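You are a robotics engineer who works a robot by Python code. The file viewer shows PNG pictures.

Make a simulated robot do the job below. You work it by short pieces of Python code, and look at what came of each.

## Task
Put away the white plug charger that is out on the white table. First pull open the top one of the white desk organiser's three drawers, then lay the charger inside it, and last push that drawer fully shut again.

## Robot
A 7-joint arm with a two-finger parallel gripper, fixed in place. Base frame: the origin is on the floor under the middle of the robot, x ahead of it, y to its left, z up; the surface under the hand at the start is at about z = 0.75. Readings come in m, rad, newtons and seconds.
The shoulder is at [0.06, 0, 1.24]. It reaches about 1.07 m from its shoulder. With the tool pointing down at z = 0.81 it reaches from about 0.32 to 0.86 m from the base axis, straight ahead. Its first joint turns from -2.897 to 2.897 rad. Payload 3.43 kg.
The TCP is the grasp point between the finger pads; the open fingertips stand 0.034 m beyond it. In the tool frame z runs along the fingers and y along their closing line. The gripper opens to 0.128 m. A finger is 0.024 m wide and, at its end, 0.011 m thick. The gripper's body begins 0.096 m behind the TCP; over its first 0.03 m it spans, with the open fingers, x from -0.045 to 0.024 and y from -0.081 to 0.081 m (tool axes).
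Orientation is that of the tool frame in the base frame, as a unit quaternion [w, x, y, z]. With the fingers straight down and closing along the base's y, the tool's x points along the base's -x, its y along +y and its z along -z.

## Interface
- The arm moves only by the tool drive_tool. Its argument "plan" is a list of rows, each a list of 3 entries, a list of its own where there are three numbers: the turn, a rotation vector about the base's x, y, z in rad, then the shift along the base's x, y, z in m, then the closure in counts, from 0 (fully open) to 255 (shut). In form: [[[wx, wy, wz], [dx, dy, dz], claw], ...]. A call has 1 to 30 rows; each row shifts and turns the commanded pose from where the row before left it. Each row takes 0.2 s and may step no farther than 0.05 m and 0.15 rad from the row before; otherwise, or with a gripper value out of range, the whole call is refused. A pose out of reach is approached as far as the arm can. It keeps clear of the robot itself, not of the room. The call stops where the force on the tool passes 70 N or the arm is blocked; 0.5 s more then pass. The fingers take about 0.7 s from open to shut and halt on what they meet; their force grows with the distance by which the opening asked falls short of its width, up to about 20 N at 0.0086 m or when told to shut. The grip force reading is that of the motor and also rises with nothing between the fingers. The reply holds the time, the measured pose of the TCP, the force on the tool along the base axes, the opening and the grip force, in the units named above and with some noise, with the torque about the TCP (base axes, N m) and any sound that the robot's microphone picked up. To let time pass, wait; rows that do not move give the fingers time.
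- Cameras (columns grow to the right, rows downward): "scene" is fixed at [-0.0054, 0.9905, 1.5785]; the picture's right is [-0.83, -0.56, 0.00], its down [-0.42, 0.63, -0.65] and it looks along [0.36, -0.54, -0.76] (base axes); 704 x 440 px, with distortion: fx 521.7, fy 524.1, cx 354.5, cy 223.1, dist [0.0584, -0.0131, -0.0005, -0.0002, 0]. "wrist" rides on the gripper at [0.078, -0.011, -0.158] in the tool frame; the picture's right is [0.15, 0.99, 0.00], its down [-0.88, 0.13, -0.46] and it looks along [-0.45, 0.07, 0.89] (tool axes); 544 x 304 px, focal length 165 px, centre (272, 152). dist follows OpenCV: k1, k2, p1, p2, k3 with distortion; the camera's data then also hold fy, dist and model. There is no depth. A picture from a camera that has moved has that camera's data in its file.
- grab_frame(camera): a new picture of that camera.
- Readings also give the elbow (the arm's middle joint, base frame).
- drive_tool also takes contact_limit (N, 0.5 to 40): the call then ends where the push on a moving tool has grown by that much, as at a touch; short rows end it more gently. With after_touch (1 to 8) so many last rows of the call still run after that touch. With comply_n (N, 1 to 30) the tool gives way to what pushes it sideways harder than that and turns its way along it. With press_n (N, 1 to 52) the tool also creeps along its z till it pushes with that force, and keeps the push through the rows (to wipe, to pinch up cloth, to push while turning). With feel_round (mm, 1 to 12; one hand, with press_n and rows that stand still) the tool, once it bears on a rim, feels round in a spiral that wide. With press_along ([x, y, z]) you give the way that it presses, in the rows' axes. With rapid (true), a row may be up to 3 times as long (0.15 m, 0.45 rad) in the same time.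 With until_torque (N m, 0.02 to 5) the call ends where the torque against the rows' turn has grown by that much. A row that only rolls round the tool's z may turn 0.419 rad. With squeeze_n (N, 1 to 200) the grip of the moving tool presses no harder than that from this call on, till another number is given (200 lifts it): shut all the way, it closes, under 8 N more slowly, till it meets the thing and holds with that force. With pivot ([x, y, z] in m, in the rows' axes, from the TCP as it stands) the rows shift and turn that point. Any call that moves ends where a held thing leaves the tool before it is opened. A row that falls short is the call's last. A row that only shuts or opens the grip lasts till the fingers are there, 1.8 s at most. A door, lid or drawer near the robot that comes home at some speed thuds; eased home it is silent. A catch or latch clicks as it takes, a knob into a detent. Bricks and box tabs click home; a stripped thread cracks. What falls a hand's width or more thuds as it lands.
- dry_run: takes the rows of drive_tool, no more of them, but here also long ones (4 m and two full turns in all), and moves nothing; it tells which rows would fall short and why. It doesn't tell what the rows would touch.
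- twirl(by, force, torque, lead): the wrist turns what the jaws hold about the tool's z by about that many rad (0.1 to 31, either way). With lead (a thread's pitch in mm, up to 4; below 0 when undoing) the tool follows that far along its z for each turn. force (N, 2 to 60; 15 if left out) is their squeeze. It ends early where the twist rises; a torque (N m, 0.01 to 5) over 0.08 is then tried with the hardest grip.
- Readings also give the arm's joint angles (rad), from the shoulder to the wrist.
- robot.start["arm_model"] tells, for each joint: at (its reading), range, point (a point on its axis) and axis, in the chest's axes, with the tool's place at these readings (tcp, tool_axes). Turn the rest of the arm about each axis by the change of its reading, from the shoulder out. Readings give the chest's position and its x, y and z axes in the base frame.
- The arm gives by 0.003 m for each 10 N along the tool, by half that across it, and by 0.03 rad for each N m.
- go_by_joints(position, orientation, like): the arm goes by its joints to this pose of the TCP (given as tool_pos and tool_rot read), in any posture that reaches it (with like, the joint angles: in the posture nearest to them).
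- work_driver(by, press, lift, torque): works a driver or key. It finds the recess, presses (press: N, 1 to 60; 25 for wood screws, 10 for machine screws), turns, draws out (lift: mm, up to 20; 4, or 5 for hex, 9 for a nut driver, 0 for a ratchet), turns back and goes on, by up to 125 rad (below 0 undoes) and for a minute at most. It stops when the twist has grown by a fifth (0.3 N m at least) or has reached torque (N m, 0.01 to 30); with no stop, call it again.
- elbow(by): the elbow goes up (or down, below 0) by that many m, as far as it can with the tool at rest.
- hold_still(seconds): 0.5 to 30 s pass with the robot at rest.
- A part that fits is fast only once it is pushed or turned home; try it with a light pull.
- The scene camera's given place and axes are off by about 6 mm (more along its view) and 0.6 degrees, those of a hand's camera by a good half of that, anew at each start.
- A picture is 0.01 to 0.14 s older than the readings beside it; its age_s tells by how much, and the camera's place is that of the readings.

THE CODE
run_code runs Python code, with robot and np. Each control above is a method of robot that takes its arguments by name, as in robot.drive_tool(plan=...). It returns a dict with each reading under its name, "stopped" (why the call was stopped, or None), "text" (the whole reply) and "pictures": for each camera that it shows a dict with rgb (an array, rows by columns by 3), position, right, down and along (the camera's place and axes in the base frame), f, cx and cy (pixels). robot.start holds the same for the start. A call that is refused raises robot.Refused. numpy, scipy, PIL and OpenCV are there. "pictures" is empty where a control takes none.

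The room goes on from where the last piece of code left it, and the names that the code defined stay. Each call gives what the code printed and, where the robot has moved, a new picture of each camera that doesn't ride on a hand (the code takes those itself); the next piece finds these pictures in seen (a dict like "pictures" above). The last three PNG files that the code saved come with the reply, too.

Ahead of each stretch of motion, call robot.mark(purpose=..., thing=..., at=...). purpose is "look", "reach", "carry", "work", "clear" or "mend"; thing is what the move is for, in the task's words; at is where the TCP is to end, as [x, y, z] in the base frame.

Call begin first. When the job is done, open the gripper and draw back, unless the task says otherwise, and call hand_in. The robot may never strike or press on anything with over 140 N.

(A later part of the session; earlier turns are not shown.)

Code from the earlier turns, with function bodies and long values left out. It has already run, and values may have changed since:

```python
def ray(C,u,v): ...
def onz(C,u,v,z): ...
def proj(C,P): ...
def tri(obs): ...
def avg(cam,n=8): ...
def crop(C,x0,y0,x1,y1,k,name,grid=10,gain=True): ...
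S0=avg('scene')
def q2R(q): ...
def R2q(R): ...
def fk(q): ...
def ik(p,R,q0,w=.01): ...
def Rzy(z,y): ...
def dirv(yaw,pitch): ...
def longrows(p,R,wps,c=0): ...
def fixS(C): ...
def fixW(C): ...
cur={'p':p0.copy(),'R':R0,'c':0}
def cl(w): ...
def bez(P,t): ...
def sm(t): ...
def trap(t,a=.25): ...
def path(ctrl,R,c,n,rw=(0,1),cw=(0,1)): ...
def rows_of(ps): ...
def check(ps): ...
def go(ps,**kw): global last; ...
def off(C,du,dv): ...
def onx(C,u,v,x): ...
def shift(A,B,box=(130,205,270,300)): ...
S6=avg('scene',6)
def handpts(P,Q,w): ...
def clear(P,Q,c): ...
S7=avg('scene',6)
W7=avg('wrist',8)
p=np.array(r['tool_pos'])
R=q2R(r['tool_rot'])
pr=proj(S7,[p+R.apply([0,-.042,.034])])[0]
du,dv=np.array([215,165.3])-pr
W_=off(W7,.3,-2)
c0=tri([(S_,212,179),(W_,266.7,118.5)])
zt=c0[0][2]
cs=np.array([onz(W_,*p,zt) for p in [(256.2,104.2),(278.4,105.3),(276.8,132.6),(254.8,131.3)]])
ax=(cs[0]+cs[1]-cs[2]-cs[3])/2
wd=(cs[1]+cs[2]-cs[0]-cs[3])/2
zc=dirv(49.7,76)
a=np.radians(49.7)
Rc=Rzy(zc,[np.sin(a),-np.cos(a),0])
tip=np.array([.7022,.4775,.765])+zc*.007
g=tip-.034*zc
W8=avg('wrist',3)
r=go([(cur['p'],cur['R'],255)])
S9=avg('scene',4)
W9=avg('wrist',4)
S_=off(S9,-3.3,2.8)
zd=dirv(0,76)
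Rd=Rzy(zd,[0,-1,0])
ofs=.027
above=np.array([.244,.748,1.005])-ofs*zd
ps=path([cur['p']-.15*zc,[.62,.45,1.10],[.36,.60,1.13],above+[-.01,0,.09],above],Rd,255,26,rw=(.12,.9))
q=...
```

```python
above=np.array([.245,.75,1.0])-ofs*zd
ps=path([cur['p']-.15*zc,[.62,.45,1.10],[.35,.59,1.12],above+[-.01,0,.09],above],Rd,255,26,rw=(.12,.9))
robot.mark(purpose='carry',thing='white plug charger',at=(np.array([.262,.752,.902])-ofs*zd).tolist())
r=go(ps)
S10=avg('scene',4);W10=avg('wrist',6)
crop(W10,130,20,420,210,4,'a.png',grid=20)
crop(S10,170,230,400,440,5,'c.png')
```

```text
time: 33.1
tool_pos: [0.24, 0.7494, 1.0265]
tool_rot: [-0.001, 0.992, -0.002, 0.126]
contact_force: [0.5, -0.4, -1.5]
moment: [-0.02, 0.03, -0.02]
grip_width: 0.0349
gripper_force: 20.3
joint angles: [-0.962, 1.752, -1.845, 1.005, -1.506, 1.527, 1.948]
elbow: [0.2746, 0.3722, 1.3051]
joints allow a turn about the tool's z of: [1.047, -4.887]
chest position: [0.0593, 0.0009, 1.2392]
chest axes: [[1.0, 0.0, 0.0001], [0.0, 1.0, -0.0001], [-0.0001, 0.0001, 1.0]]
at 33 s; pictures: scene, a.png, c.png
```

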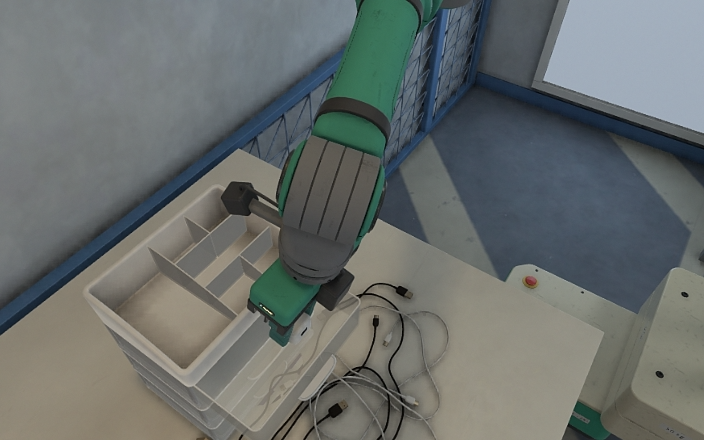

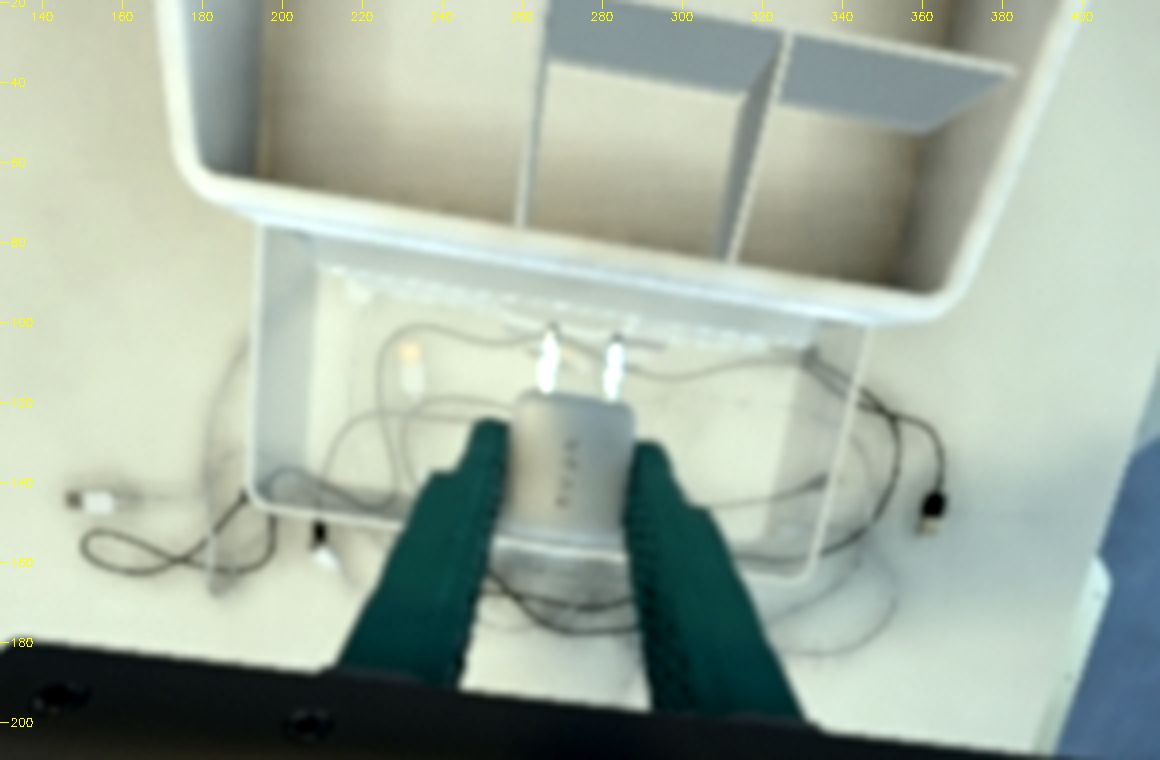

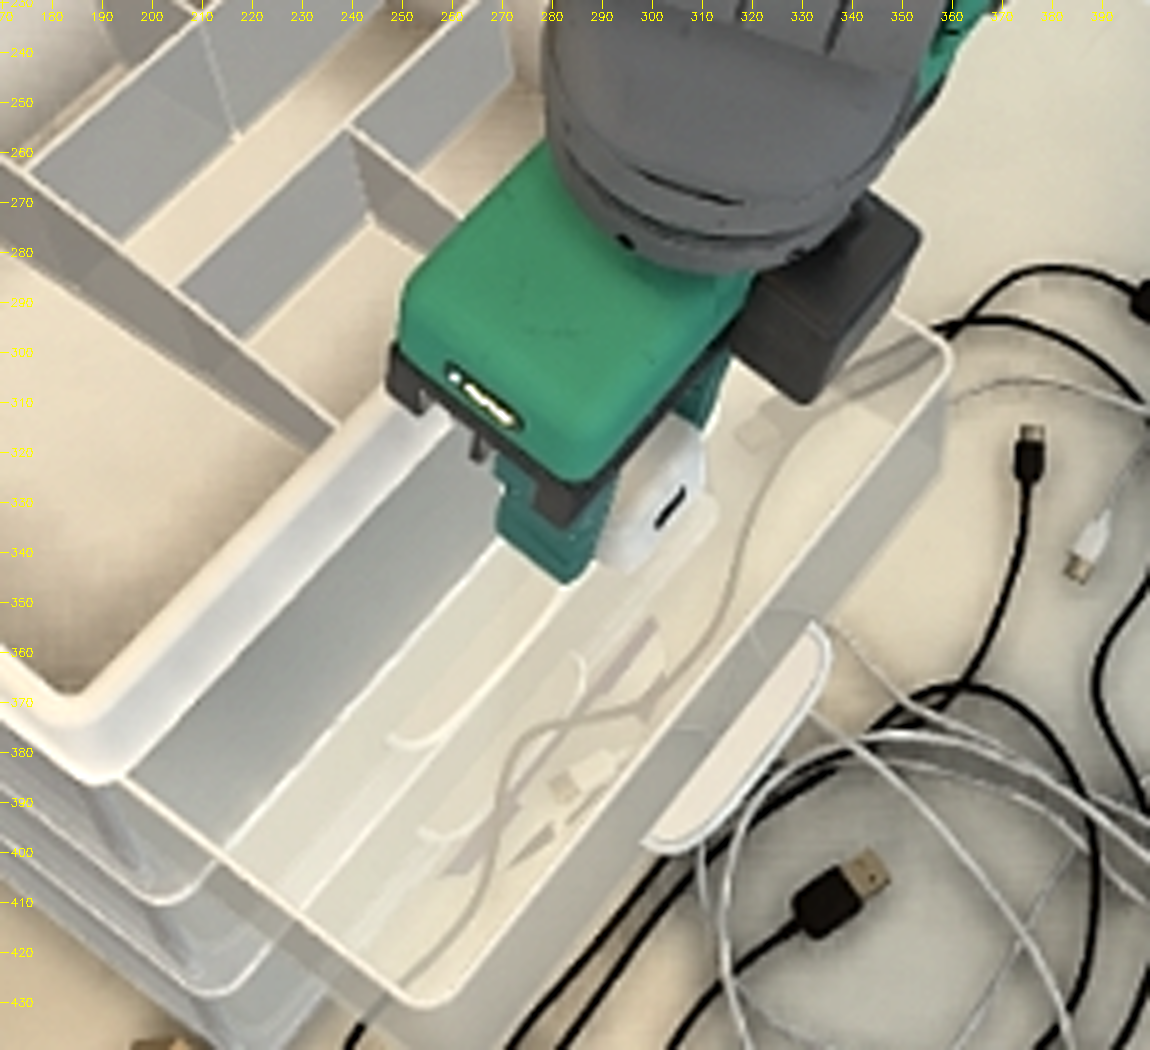

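```python
W_=off(W10,0,-2)
print('rim',onz(W_,270,157,.95),'frame',onz(W_,275,88,.952),'prong',onz(W_,267.5,100,1.0))
low=np.array([.2535,.752,.943])
r=go(path([low],Rd,255,8))
st=cur['p'].copy()
r=go([(st+np.array([.0002,0,-.002])*i,Rd,255) for i in range(1,10)],contact_limit=2)
S11=avg('scene',4);W11=avg('wrist',4)
crop(W11,130,20,420,210,4,'a.png',grid=20)
crop(S11,170,230,400,440,5,'c.png')
```

```text
rim [0.207  0.7453 0.95  ] frame [0.3093 0.7525 0.952 ] prong [0.2881 0.7606 1.    ]
time: 35.2
tool_pos: [0.2545, 0.7516, 0.9434]
tool_rot: [-0.001, 0.992, -0.002, 0.126]
contact_force: [0.9, 0.0, -1.0]
moment: [0.02, -0.01, 0.0]
grip_width: 0.0349
gripper_force: 19.5
joint angles: [-0.963, 1.648, -1.892, 0.974, -1.562, 1.435, 1.943]
elbow: [0.2759, 0.3784, 1.2599]
joints allow a turn about the tool's z of: [1.047, -4.887]
chest position: [0.0593, 0.0009, 1.2392]
chest axes: [[1.0, 0.0001, 0.0001], [-0.0001, 1.0, -0.0002], [-0.0001, 0.0002, 1.0]]
time: 36.9
tool_pos: [0.2558, 0.7513, 0.9336]
tool_rot: [-0.001, 0.992, -0.002, 0.126]
contact_force: [0.4, -0.8, 1.4]
moment: [0.01, 0.0, 0.0]
grip_width: 0.0349
gripper_force: 20.3
joint angles: [-0.967, 1.635, -1.897, 0.963, -1.567, 1.424, 1.939]
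elbow: [0.2735, 0.3767, 1.2571]
joints allow a turn about the tool's z of: [1.047, -4.887]
chest position: [0.0593, 0.0009, 1.2392]
chest axes: [[1.0, 0.0001, 0.0001], [-0.0001, 1.0, -0.0001], [-0.0001, 0.0001, 1.0]]
stopped in row 6: the force on the tool changed by as much as was asked; the commanded pose now lies on the row's line, as far along as the tool got
at 37 s; pictures: scene, a.png, c.png
```

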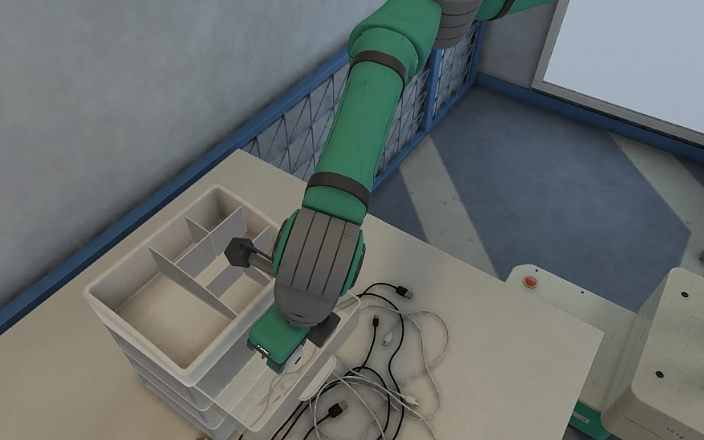

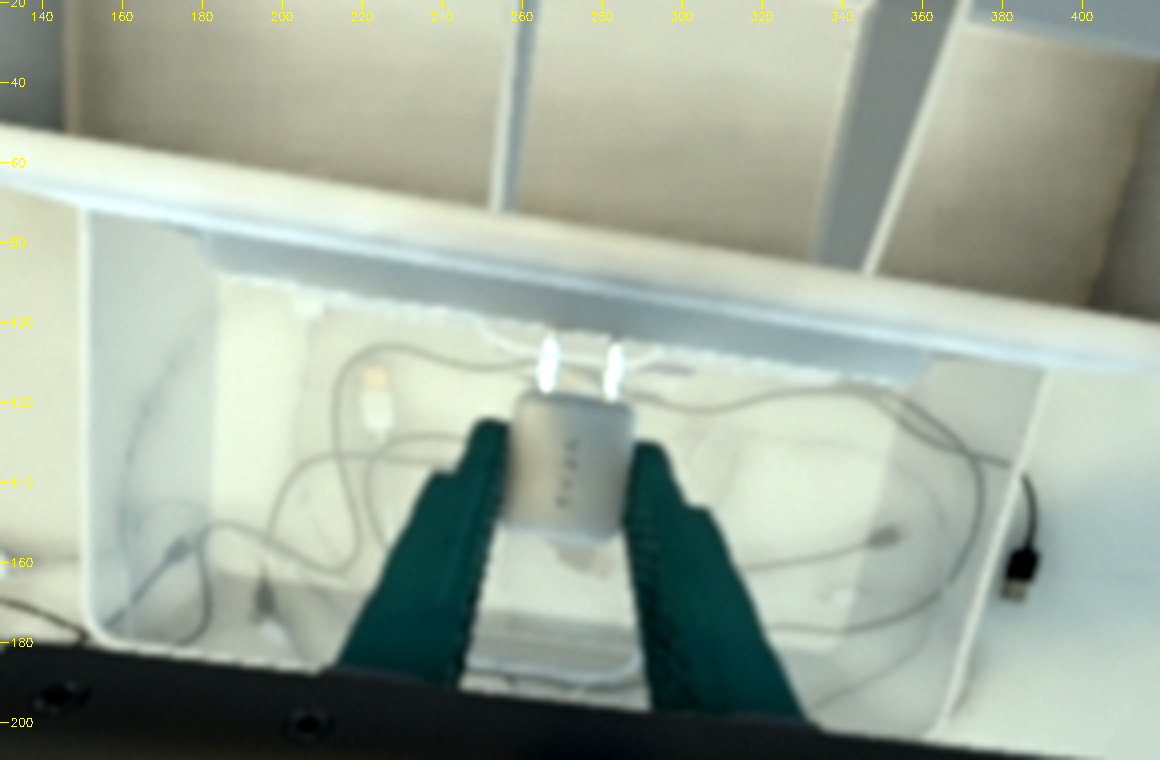

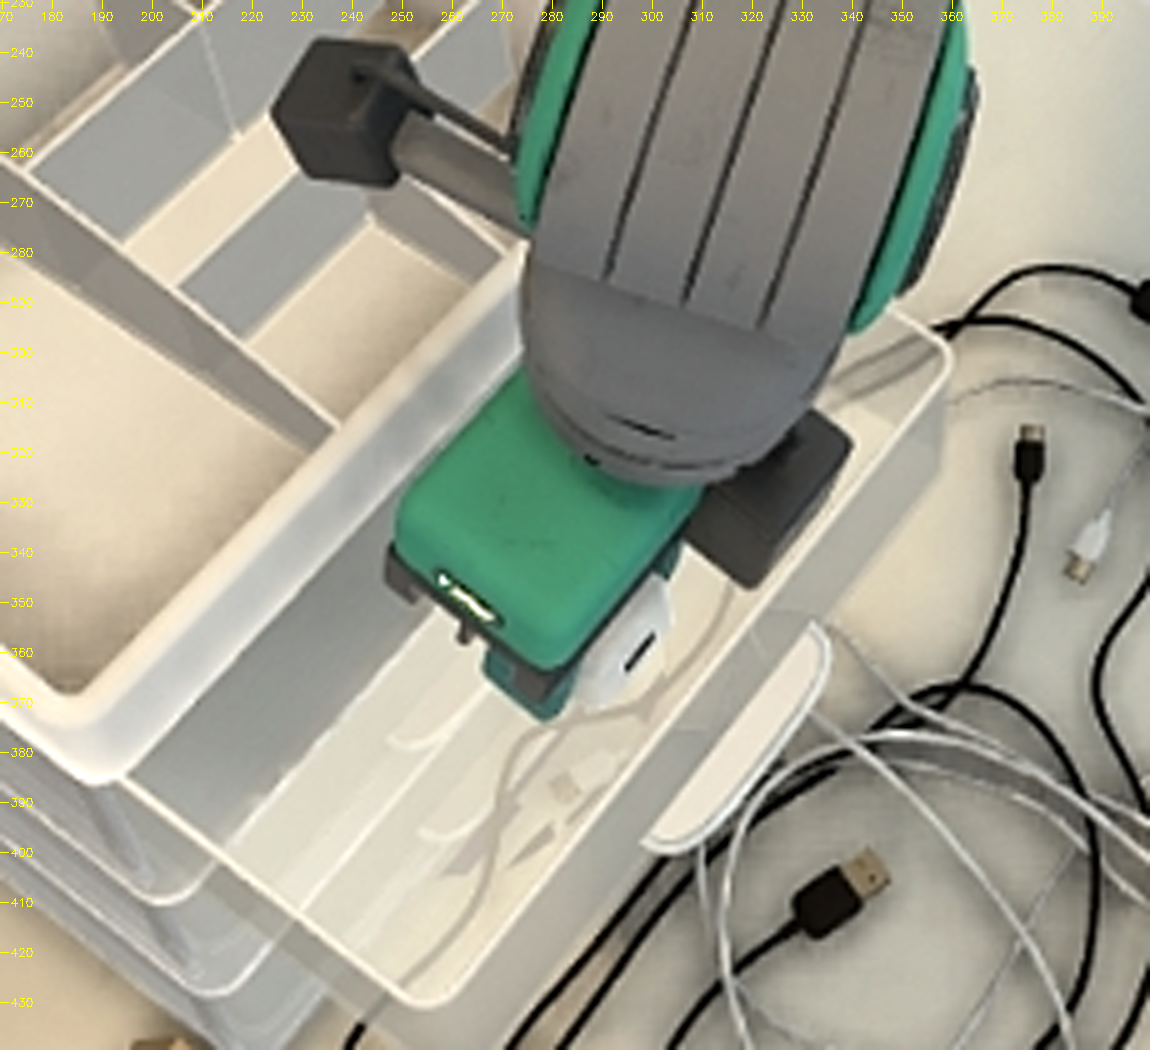

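```python
st=cur['p'].copy();c=cl(.056)
ctrl=[st,[.245,.752,1.02],[.225,.753,1.055],[.15,.755,1.055],[.145,.756,.98],[.16,.756,.927]]
n=16
ps=[(bez(ctrl,trap(i/n,.2)),Rd,int(round(c+(255-c)*np.clip((i-6)/5,0,1)))) for i in range(1,n+1)]
for P,Q,cc in ps:
    k=P+Q.apply([[sx,0,z] for sx in (-.012,0,.012) for z in (.034,.02,0,-.02,-.04)])
    d=np.hypot(np.maximum(0,np.abs(k[:,0]-.209)-.002),np.maximum(0,k[:,2]-.951)).min()
    print(P.round(3),cc,round(d,3));assert d>.012
check(ps)
robot.mark(purpose='clear',thing='white plug charger',at=ps[6][0].tolist())
r=go([(st,Rd,c)])
r=go(ps[:7])
robot.mark(purpose='reach',thing='top drawer handle',at=ps[-1][0].tolist())
if not r['stopped']: r=go(ps[7:])
S12=avg('scene',6);W12=avg('wrist',6)
crop(W12,130,20,420,210,4,'a.png',grid=20)
crop(S12,170,230,400,440,5,'c.png')
print(shift(S6,S12))
```

```text
[0.255 0.751 0.939] 143 0.028
[0.253 0.751 0.953] 143 0.03
[0.248 0.752 0.975] 143 0.031
[0.24  0.752 0.997] 143 0.028
[0.23  0.753 1.014] 143 0.031
[0.218 0.753 1.025] 143 0.038
[0.205 0.753 1.03 ] 165 0.044
[0.191 0.754 1.03 ] 188 0.047
[0.178 0.754 1.024] 210 0.044
[0.168 0.755 1.013] 233 0.038
[0.16  0.755 0.998] 255 0.032
[0.155 0.756 0.979] 255 0.032
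[0.155 0.756 0.958] 255 0.032
[0.157 0.756 0.94 ] 255 0.03
[0.159 0.756 0.93 ] 255 0.028
[0.16  0.756 0.927] 255 0.027
max step 0.009457379306409821 0.02362352853111537 every row is in reach
time: 37.5
tool_pos: [0.2558, 0.7516, 0.9334]
tool_rot: [0.001, 0.992, -0.001, 0.122]
contact_force: [-0.5, -0.5, -0.1]
moment: [-0.04, 0.01, -0.03]
grip_width: 0.056
gripper_force: 0.0
joint angles: [-0.969, 1.634, -1.894, 0.953, -1.562, 1.429, 1.929]
elbow: [0.2744, 0.3801, 1.2524]
joints allow a turn about the tool's z of: [1.047, -4.887]
chest position: [0.0593, 0.0009, 1.2392]
chest axes: [[1.0, 0.0001, 0.0001], [-0.0001, 1.0, -0.0001], [-0.0001, 0.0001, 1.0]]
time: 39.4
tool_pos: [0.2047, 0.753, 1.0297]
tool_rot: [-0.004, 0.993, -0.002, 0.12]
contact_force: [0.0, -0.3, 0.6]
moment: [0.04, -0.01, 0.01]
grip_width: 0.0452
gripper_force: 0.1
joint angles: [-0.998, 1.754, -1.834, 1.018, -1.499, 1.538, 1.993]
elbow: [0.2611, 0.3803, 1.3078]
joints allow a turn about the tool's z of: [1.047, -4.887]
chest position: [0.0587, 0.0008, 1.2393]
chest axes: [[1.0, -0.0015, 0.0002], [0.0015, 1.0, -0.0002], [-0.0002, 0.0002, 1.0]]
time: 41.6
tool_pos: [0.1599, 0.753, 0.927]
tool_rot: [-0.002, 0.992, 0.0, 0.122]
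contact_force: [0.3, -0.2, -0.5]
moment: [-0.03, 0.04, 0.03]
grip_width: 0.0001
gripper_force: 15.2
joint angles: [-1.07, 1.63, -1.894, 1.009, -1.564, 1.445, 2.084]
elbow: [0.2361, 0.3995, 1.2529]
joints allow a turn about the tool's z of: [0.873, -5.061]
chest position: [0.0593, 0.0008, 1.2392]
chest axes: [[1.0, 0.0001, 0.0001], [-0.0001, 1.0, -0.0001], [-0.0001, 0.0001, 1.0]]
[-0.0081  0.2086]
at 42 s; pictures: scene, a.png, c.png
```

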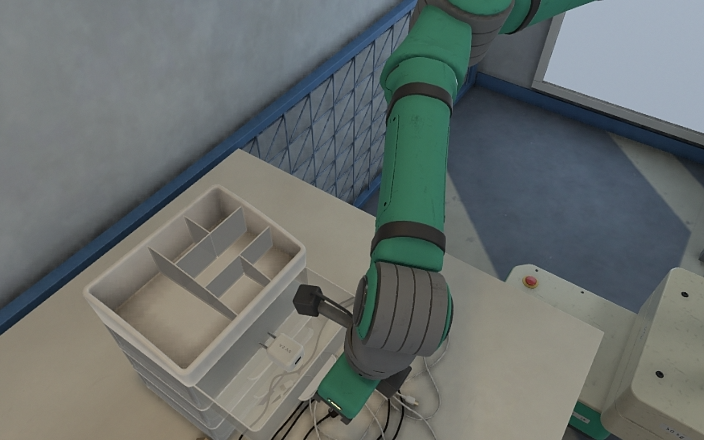

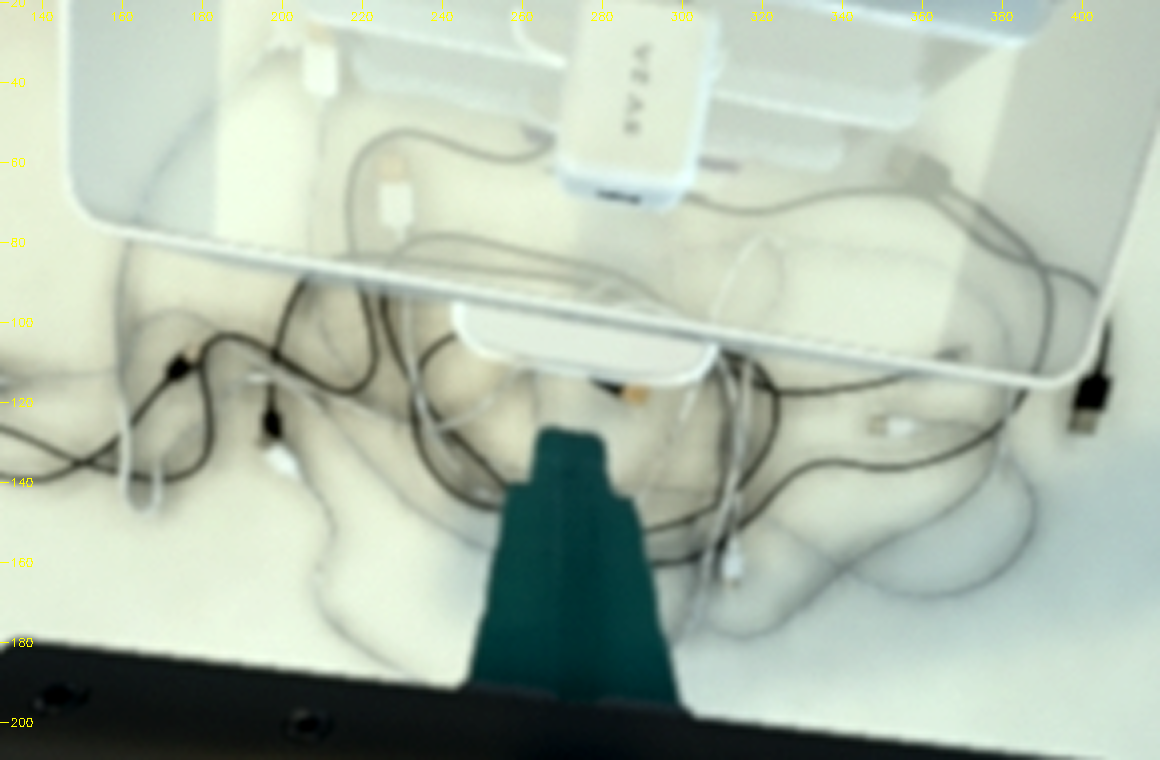

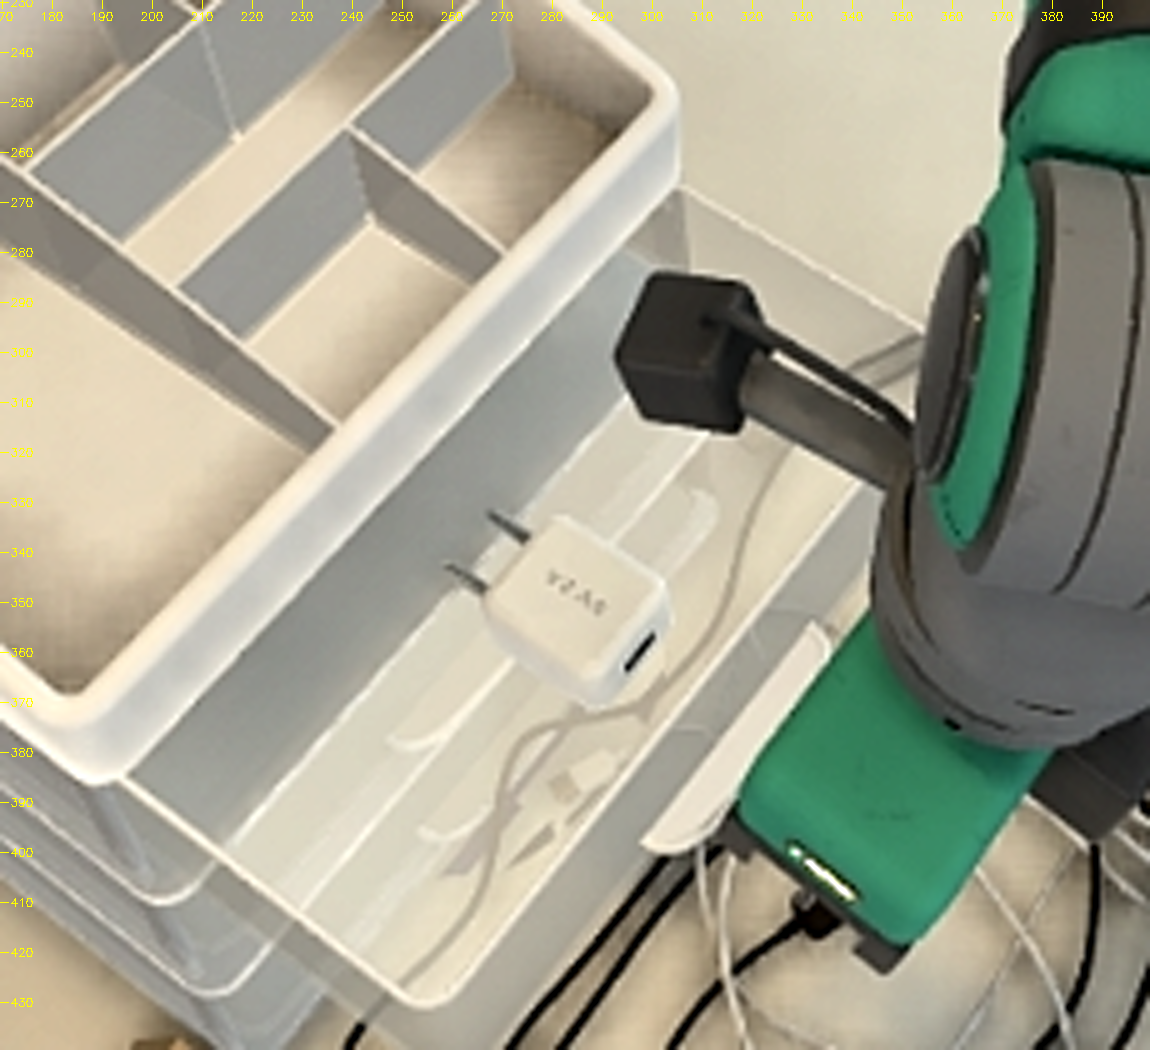

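```python
W_=off(W12,0,-2);print('tab edge',onz(W_,274,113.3,.9035))
robot.mark(purpose='work',thing='top drawer',at=[.281,.754,.927])
st=cur['p'].copy();end=np.array([.270,.7545,.927]);n=16
ps=[(st+(end-st)*trap(i/n,.15),Rd,255) for i in range(1,n+1)]
BX=(85,240,185,340)
r=go(ps[:7])
d=shift(S12,avg('scene',2),BX);print(d)
if np.linalg.norm(d)<1.5: r=go(ps[7:])
S13=avg('scene',6);W13=avg('wrist',8)
crop(W13,130,60,420,190,5,'a.png',grid=20)
crop(S13,170,230,400,440,5,'c.png')
print(shift(S12,S13,BX))
```

```text
tab edge [0.1949 0.7556 0.9035]
time: 43.6
tool_pos: [0.2085, 0.7546, 0.9259]
tool_rot: [-0.002, 0.992, 0.0, 0.122]
contact_force: [0.2, -0.5, 0.2]
moment: [0.04, -0.01, 0.01]
grip_width: 0.0001
gripper_force: 15.2
joint angles: [-1.019, 1.627, -1.895, 0.981, -1.567, 1.431, 2.009]
elbow: [0.2576, 0.3907, 1.2494]
joints allow a turn about the tool's z of: [0.873, -4.887]
chest position: [0.0593, 0.0008, 1.2392]
chest axes: [[1.0, 0.0001, 0.0001], [-0.0001, 1.0, -0.0001], [-0.0001, 0.0001, 1.0]]
[ 0.0023 -0.0245]
time: 46.0
tool_pos: [0.2698, 0.7529, 0.9275]
tool_rot: [-0.002, 0.993, 0.001, 0.121]
contact_force: [-0.3, 0.0, -0.4]
moment: [0.0, -0.03, -0.01]
grip_width: 0.0001
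gripper_force: 14.9
joint angles: [-0.962, 1.621, -1.895, 0.929, -1.567, 1.414, 1.897]
elbow: [0.2785, 0.3788, 1.2501]
joints allow a turn about the tool's z of: [1.047, -4.887]
chest position: [0.0593, 0.0008, 1.2393]
chest axes: [[1.0, 0.0001, 0.0001], [-0.0001, 1.0, -0.0001], [-0.0001, 0.0001, 1.0]]
[ 0.0284 -0.0065]
at 46 s; pictures: scene, a.png, c.png
```

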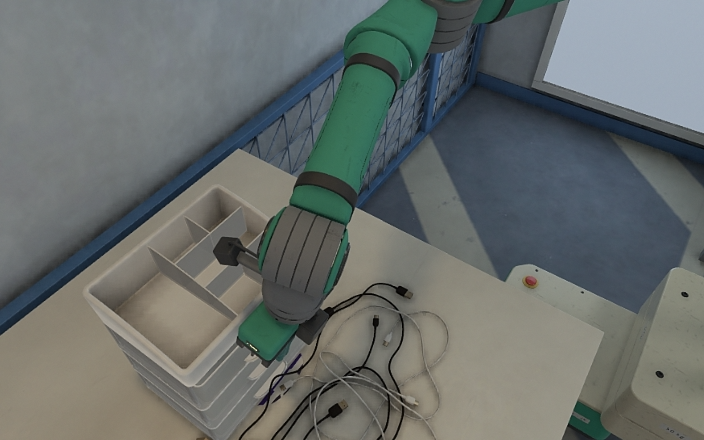

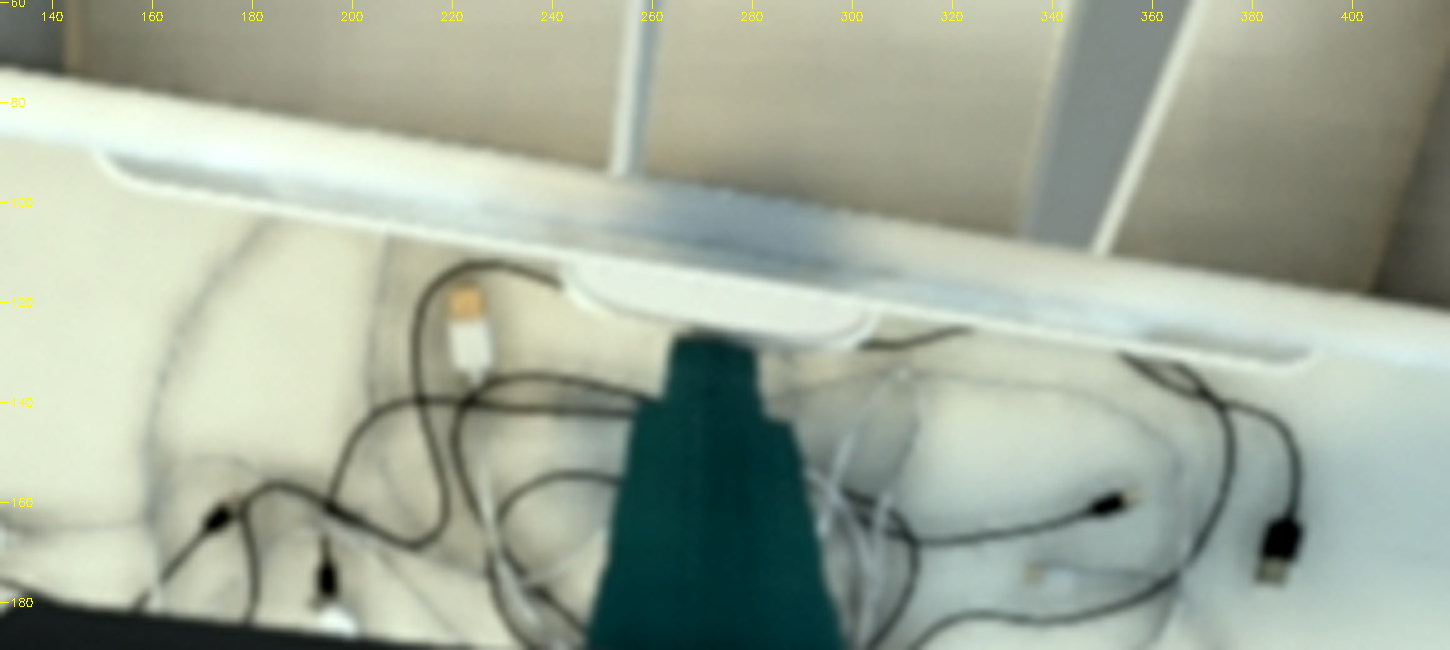

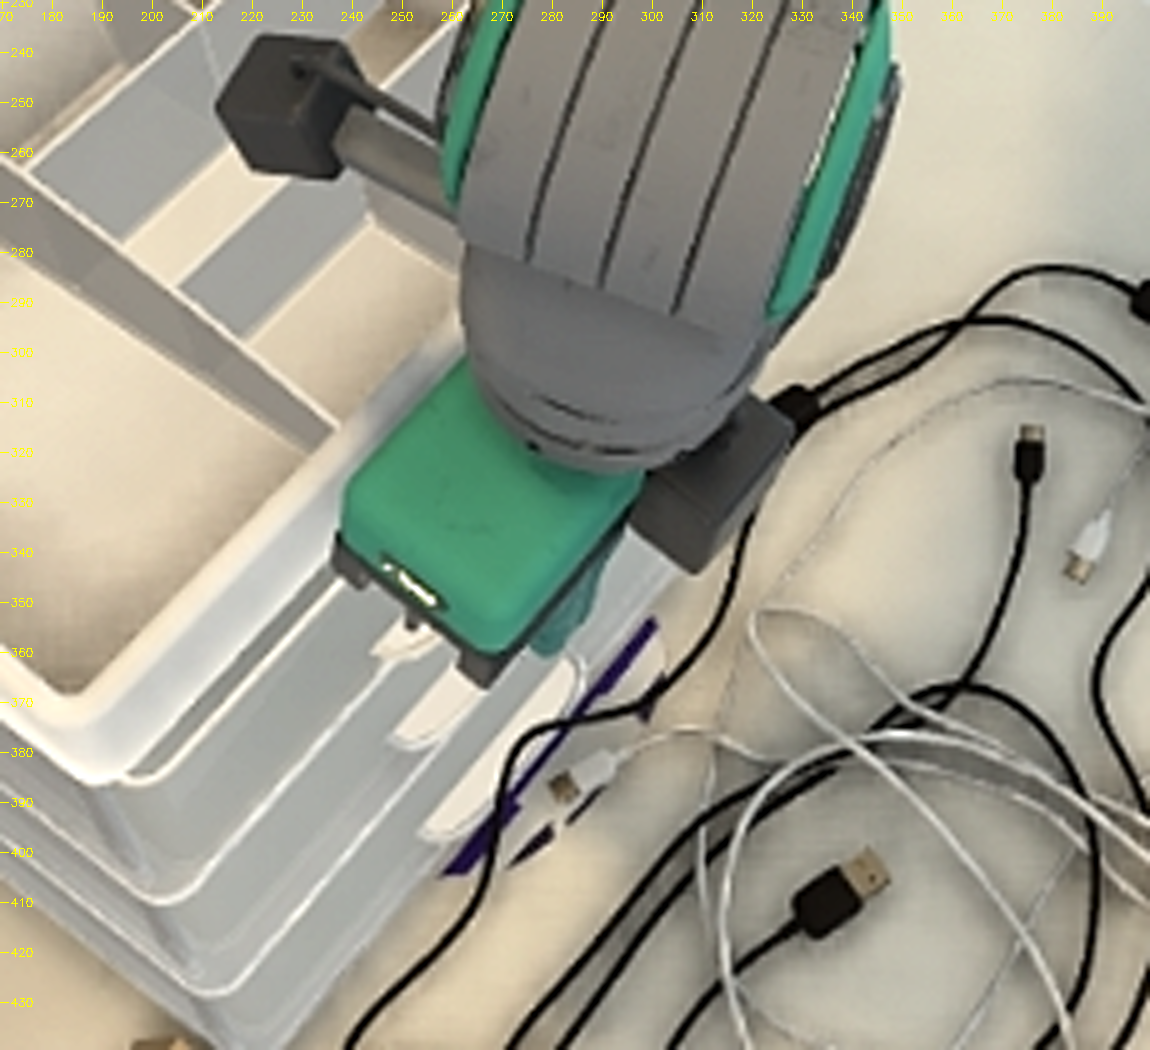

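```python
st=cur['p'].copy()
r=go([(st+np.array([.0115,0,0])*i/8,Rd,255) for i in range(1,9)],contact_limit=2.5)
S14=avg('scene',8);W14=avg('wrist',8)
crop(W14,130,60,420,190,5,'a.png',grid=20)
A=crop(S14,175,335,275,440,7,'c.png');B=crop(S0,176,336,276,440,7,'b.png')
print(shift(S12,S14,BX))
```

```text
time: 48.4
tool_pos: [0.2805, 0.7531, 0.9283]
tool_rot: [-0.002, 0.993, 0.001, 0.121]
contact_force: [1.1, 0.0, 0.1]
moment: [0.0, -0.04, 0.0]
grip_width: 0.0001
gripper_force: 14.9
joint angles: [-0.958, 1.618, -1.895, 0.906, -1.567, 1.412, 1.874]
elbow: [0.2758, 0.3791, 1.2472]
joints allow a turn about the tool's z of: [1.047, -4.887]
chest position: [0.0593, 0.0008, 1.2392]
chest axes: [[1.0, 0.0001, 0.0001], [-0.0001, 1.0, -0.0001], [-0.0001, 0.0001, 1.0]]
stopped in row 8: the force on the tool changed by as much as was asked; the commanded pose now lies on the row's line, as far along as the tool got
[-0.4952 -0.3504]
at 48 s; pictures: scene, a.png, c.png, b.png
```

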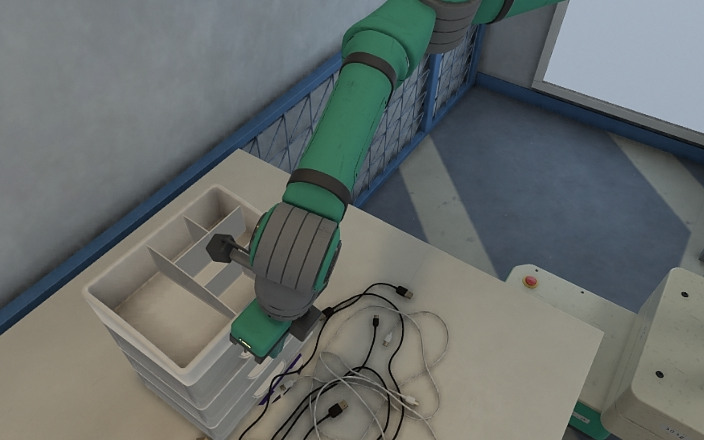

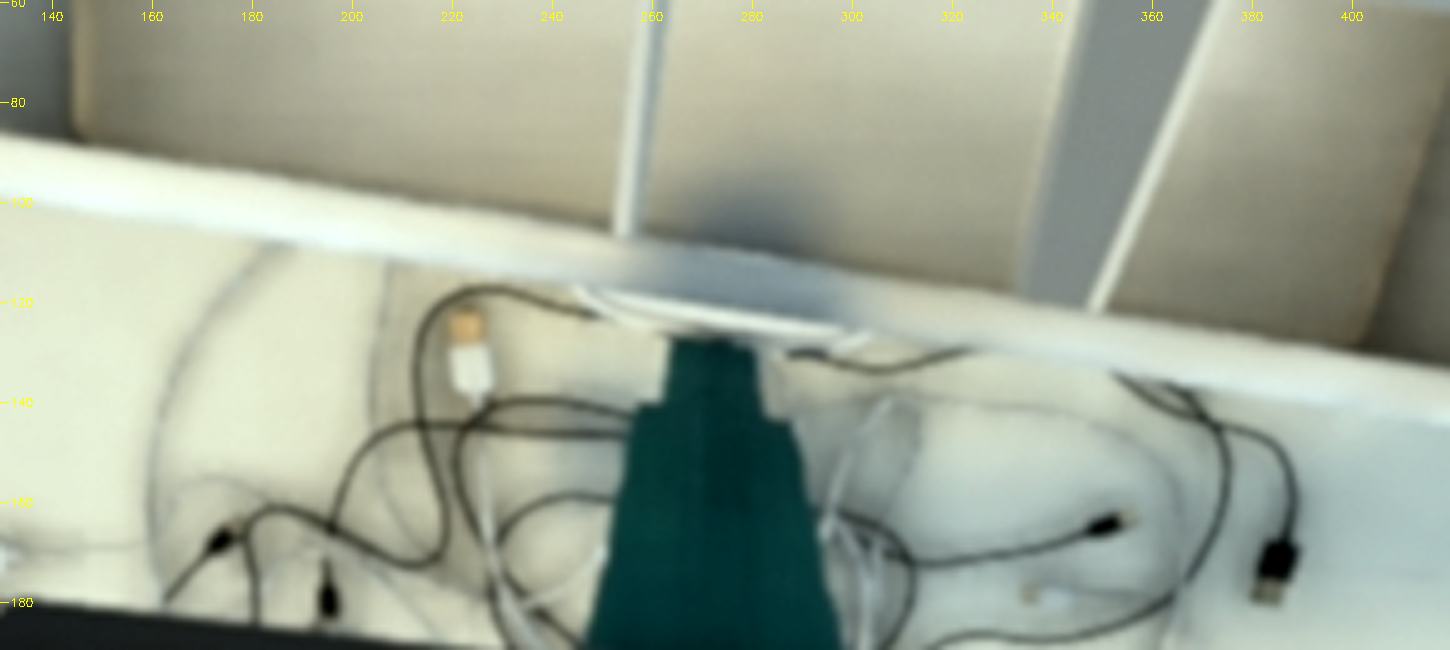

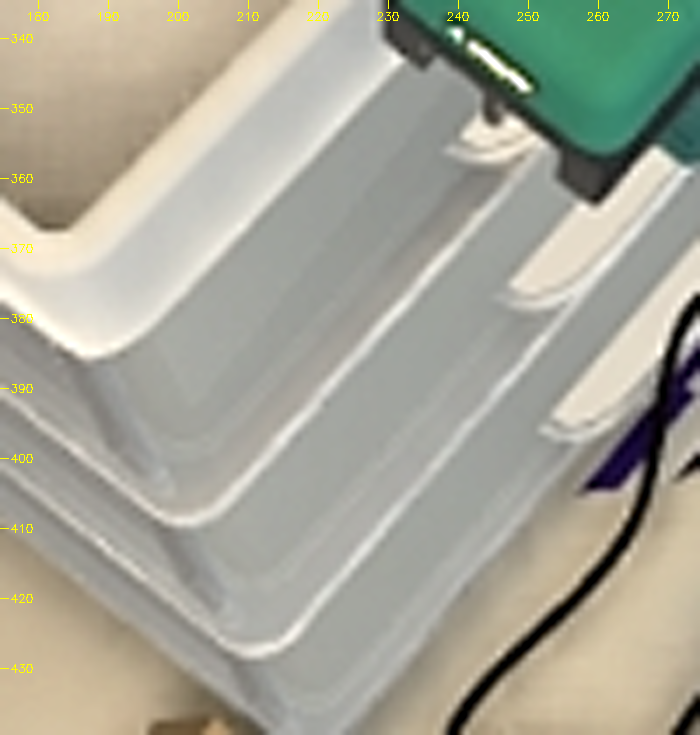

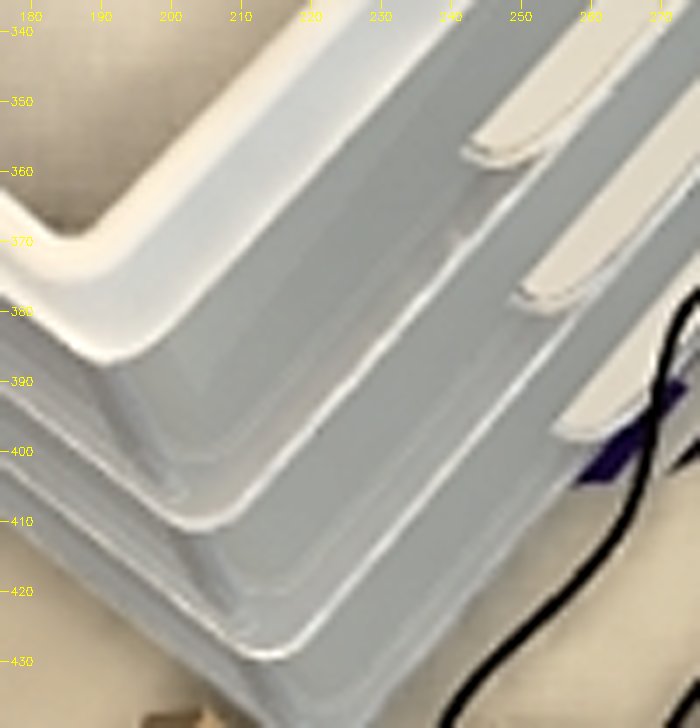

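```python
end=np.array([.15,.72,1.02])
robot.mark(purpose='clear',thing='top drawer',at=end.tolist())
ps=path([cur['p']+[-.08,0,.005],end],Rd,0,10,cw=(.25,.9))
r=go(ps)
S15=avg('scene',8);W15=avg('wrist',8)
crop(W15,130,0,420,150,5,'a.png',grid=20)
crop(S15,180,240,340,440,5,'c.png')
print(shift(S0,S15,BX))
```

```text
time: 50.7
tool_pos: [0.1474, 0.7211, 1.0201]
tool_rot: [0.001, 0.993, -0.002, 0.122]
contact_force: [-0.1, -0.6, -0.7]
moment: [-0.01, -0.02, 0.02]
grip_width: 0.1275
gripper_force: 0.1
joint angles: [-0.991, 1.766, -1.826, 1.201, -1.494, 1.546, 2.168]
elbow: [0.2615, 0.3839, 1.3151]
joints allow a turn about the tool's z of: [0.873, -5.061]
chest position: [0.0593, 0.0009, 1.2393]
chest axes: [[1.0, -0.0002, 0.0001], [0.0002, 1.0, -0.0002], [-0.0001, 0.0002, 1.0]]
[-0.632   0.1368]
at 51 s; pictures: scene, a.png, c.png
```

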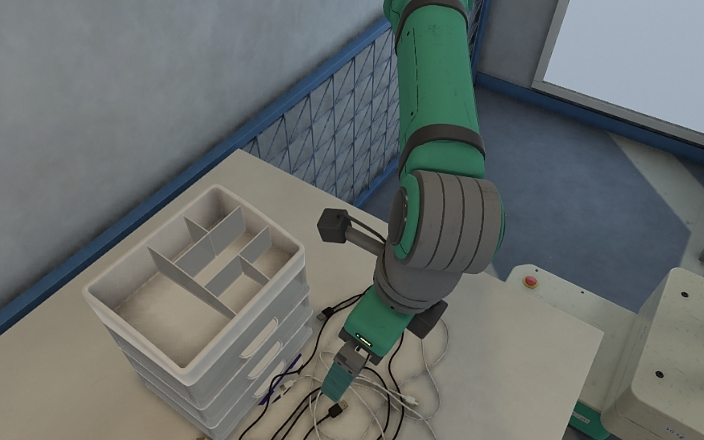

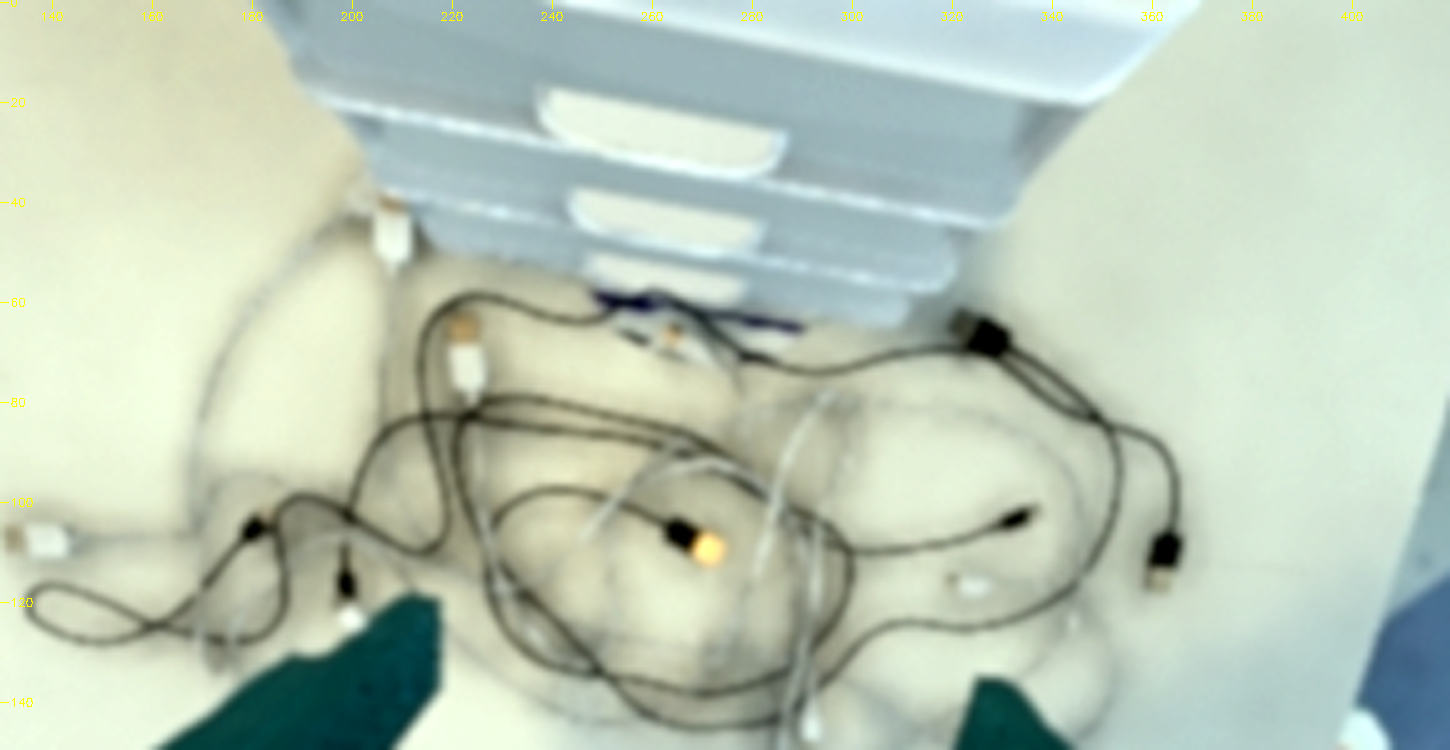

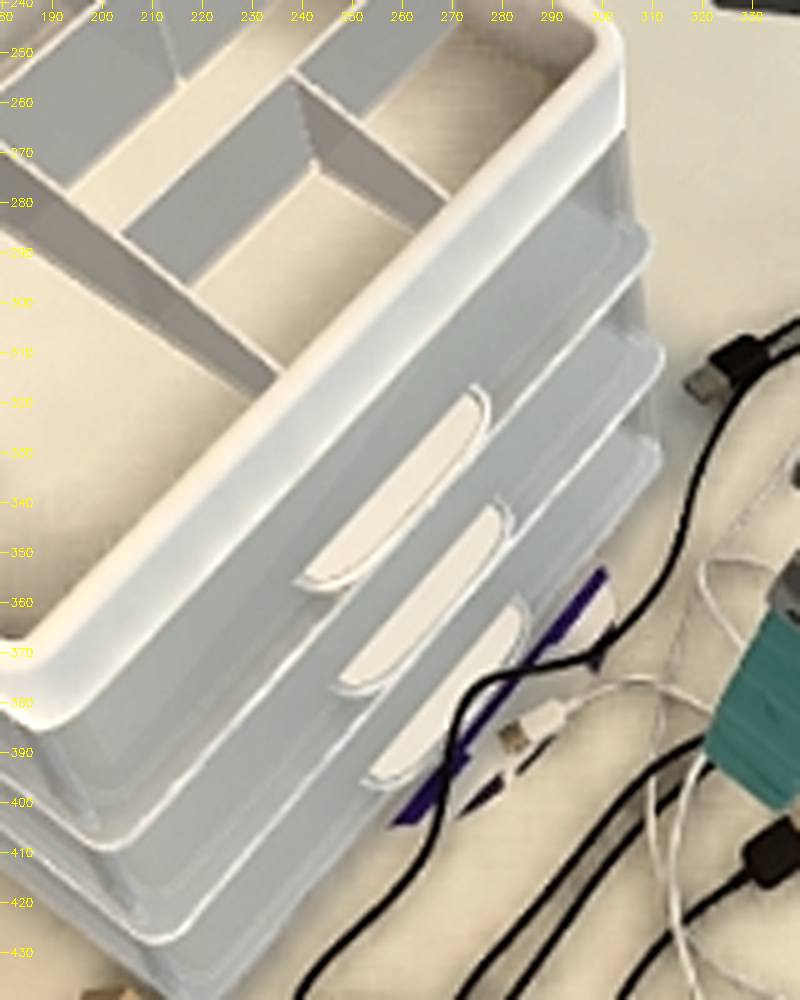

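Request:
hand_in()

```text
Handed in.
```

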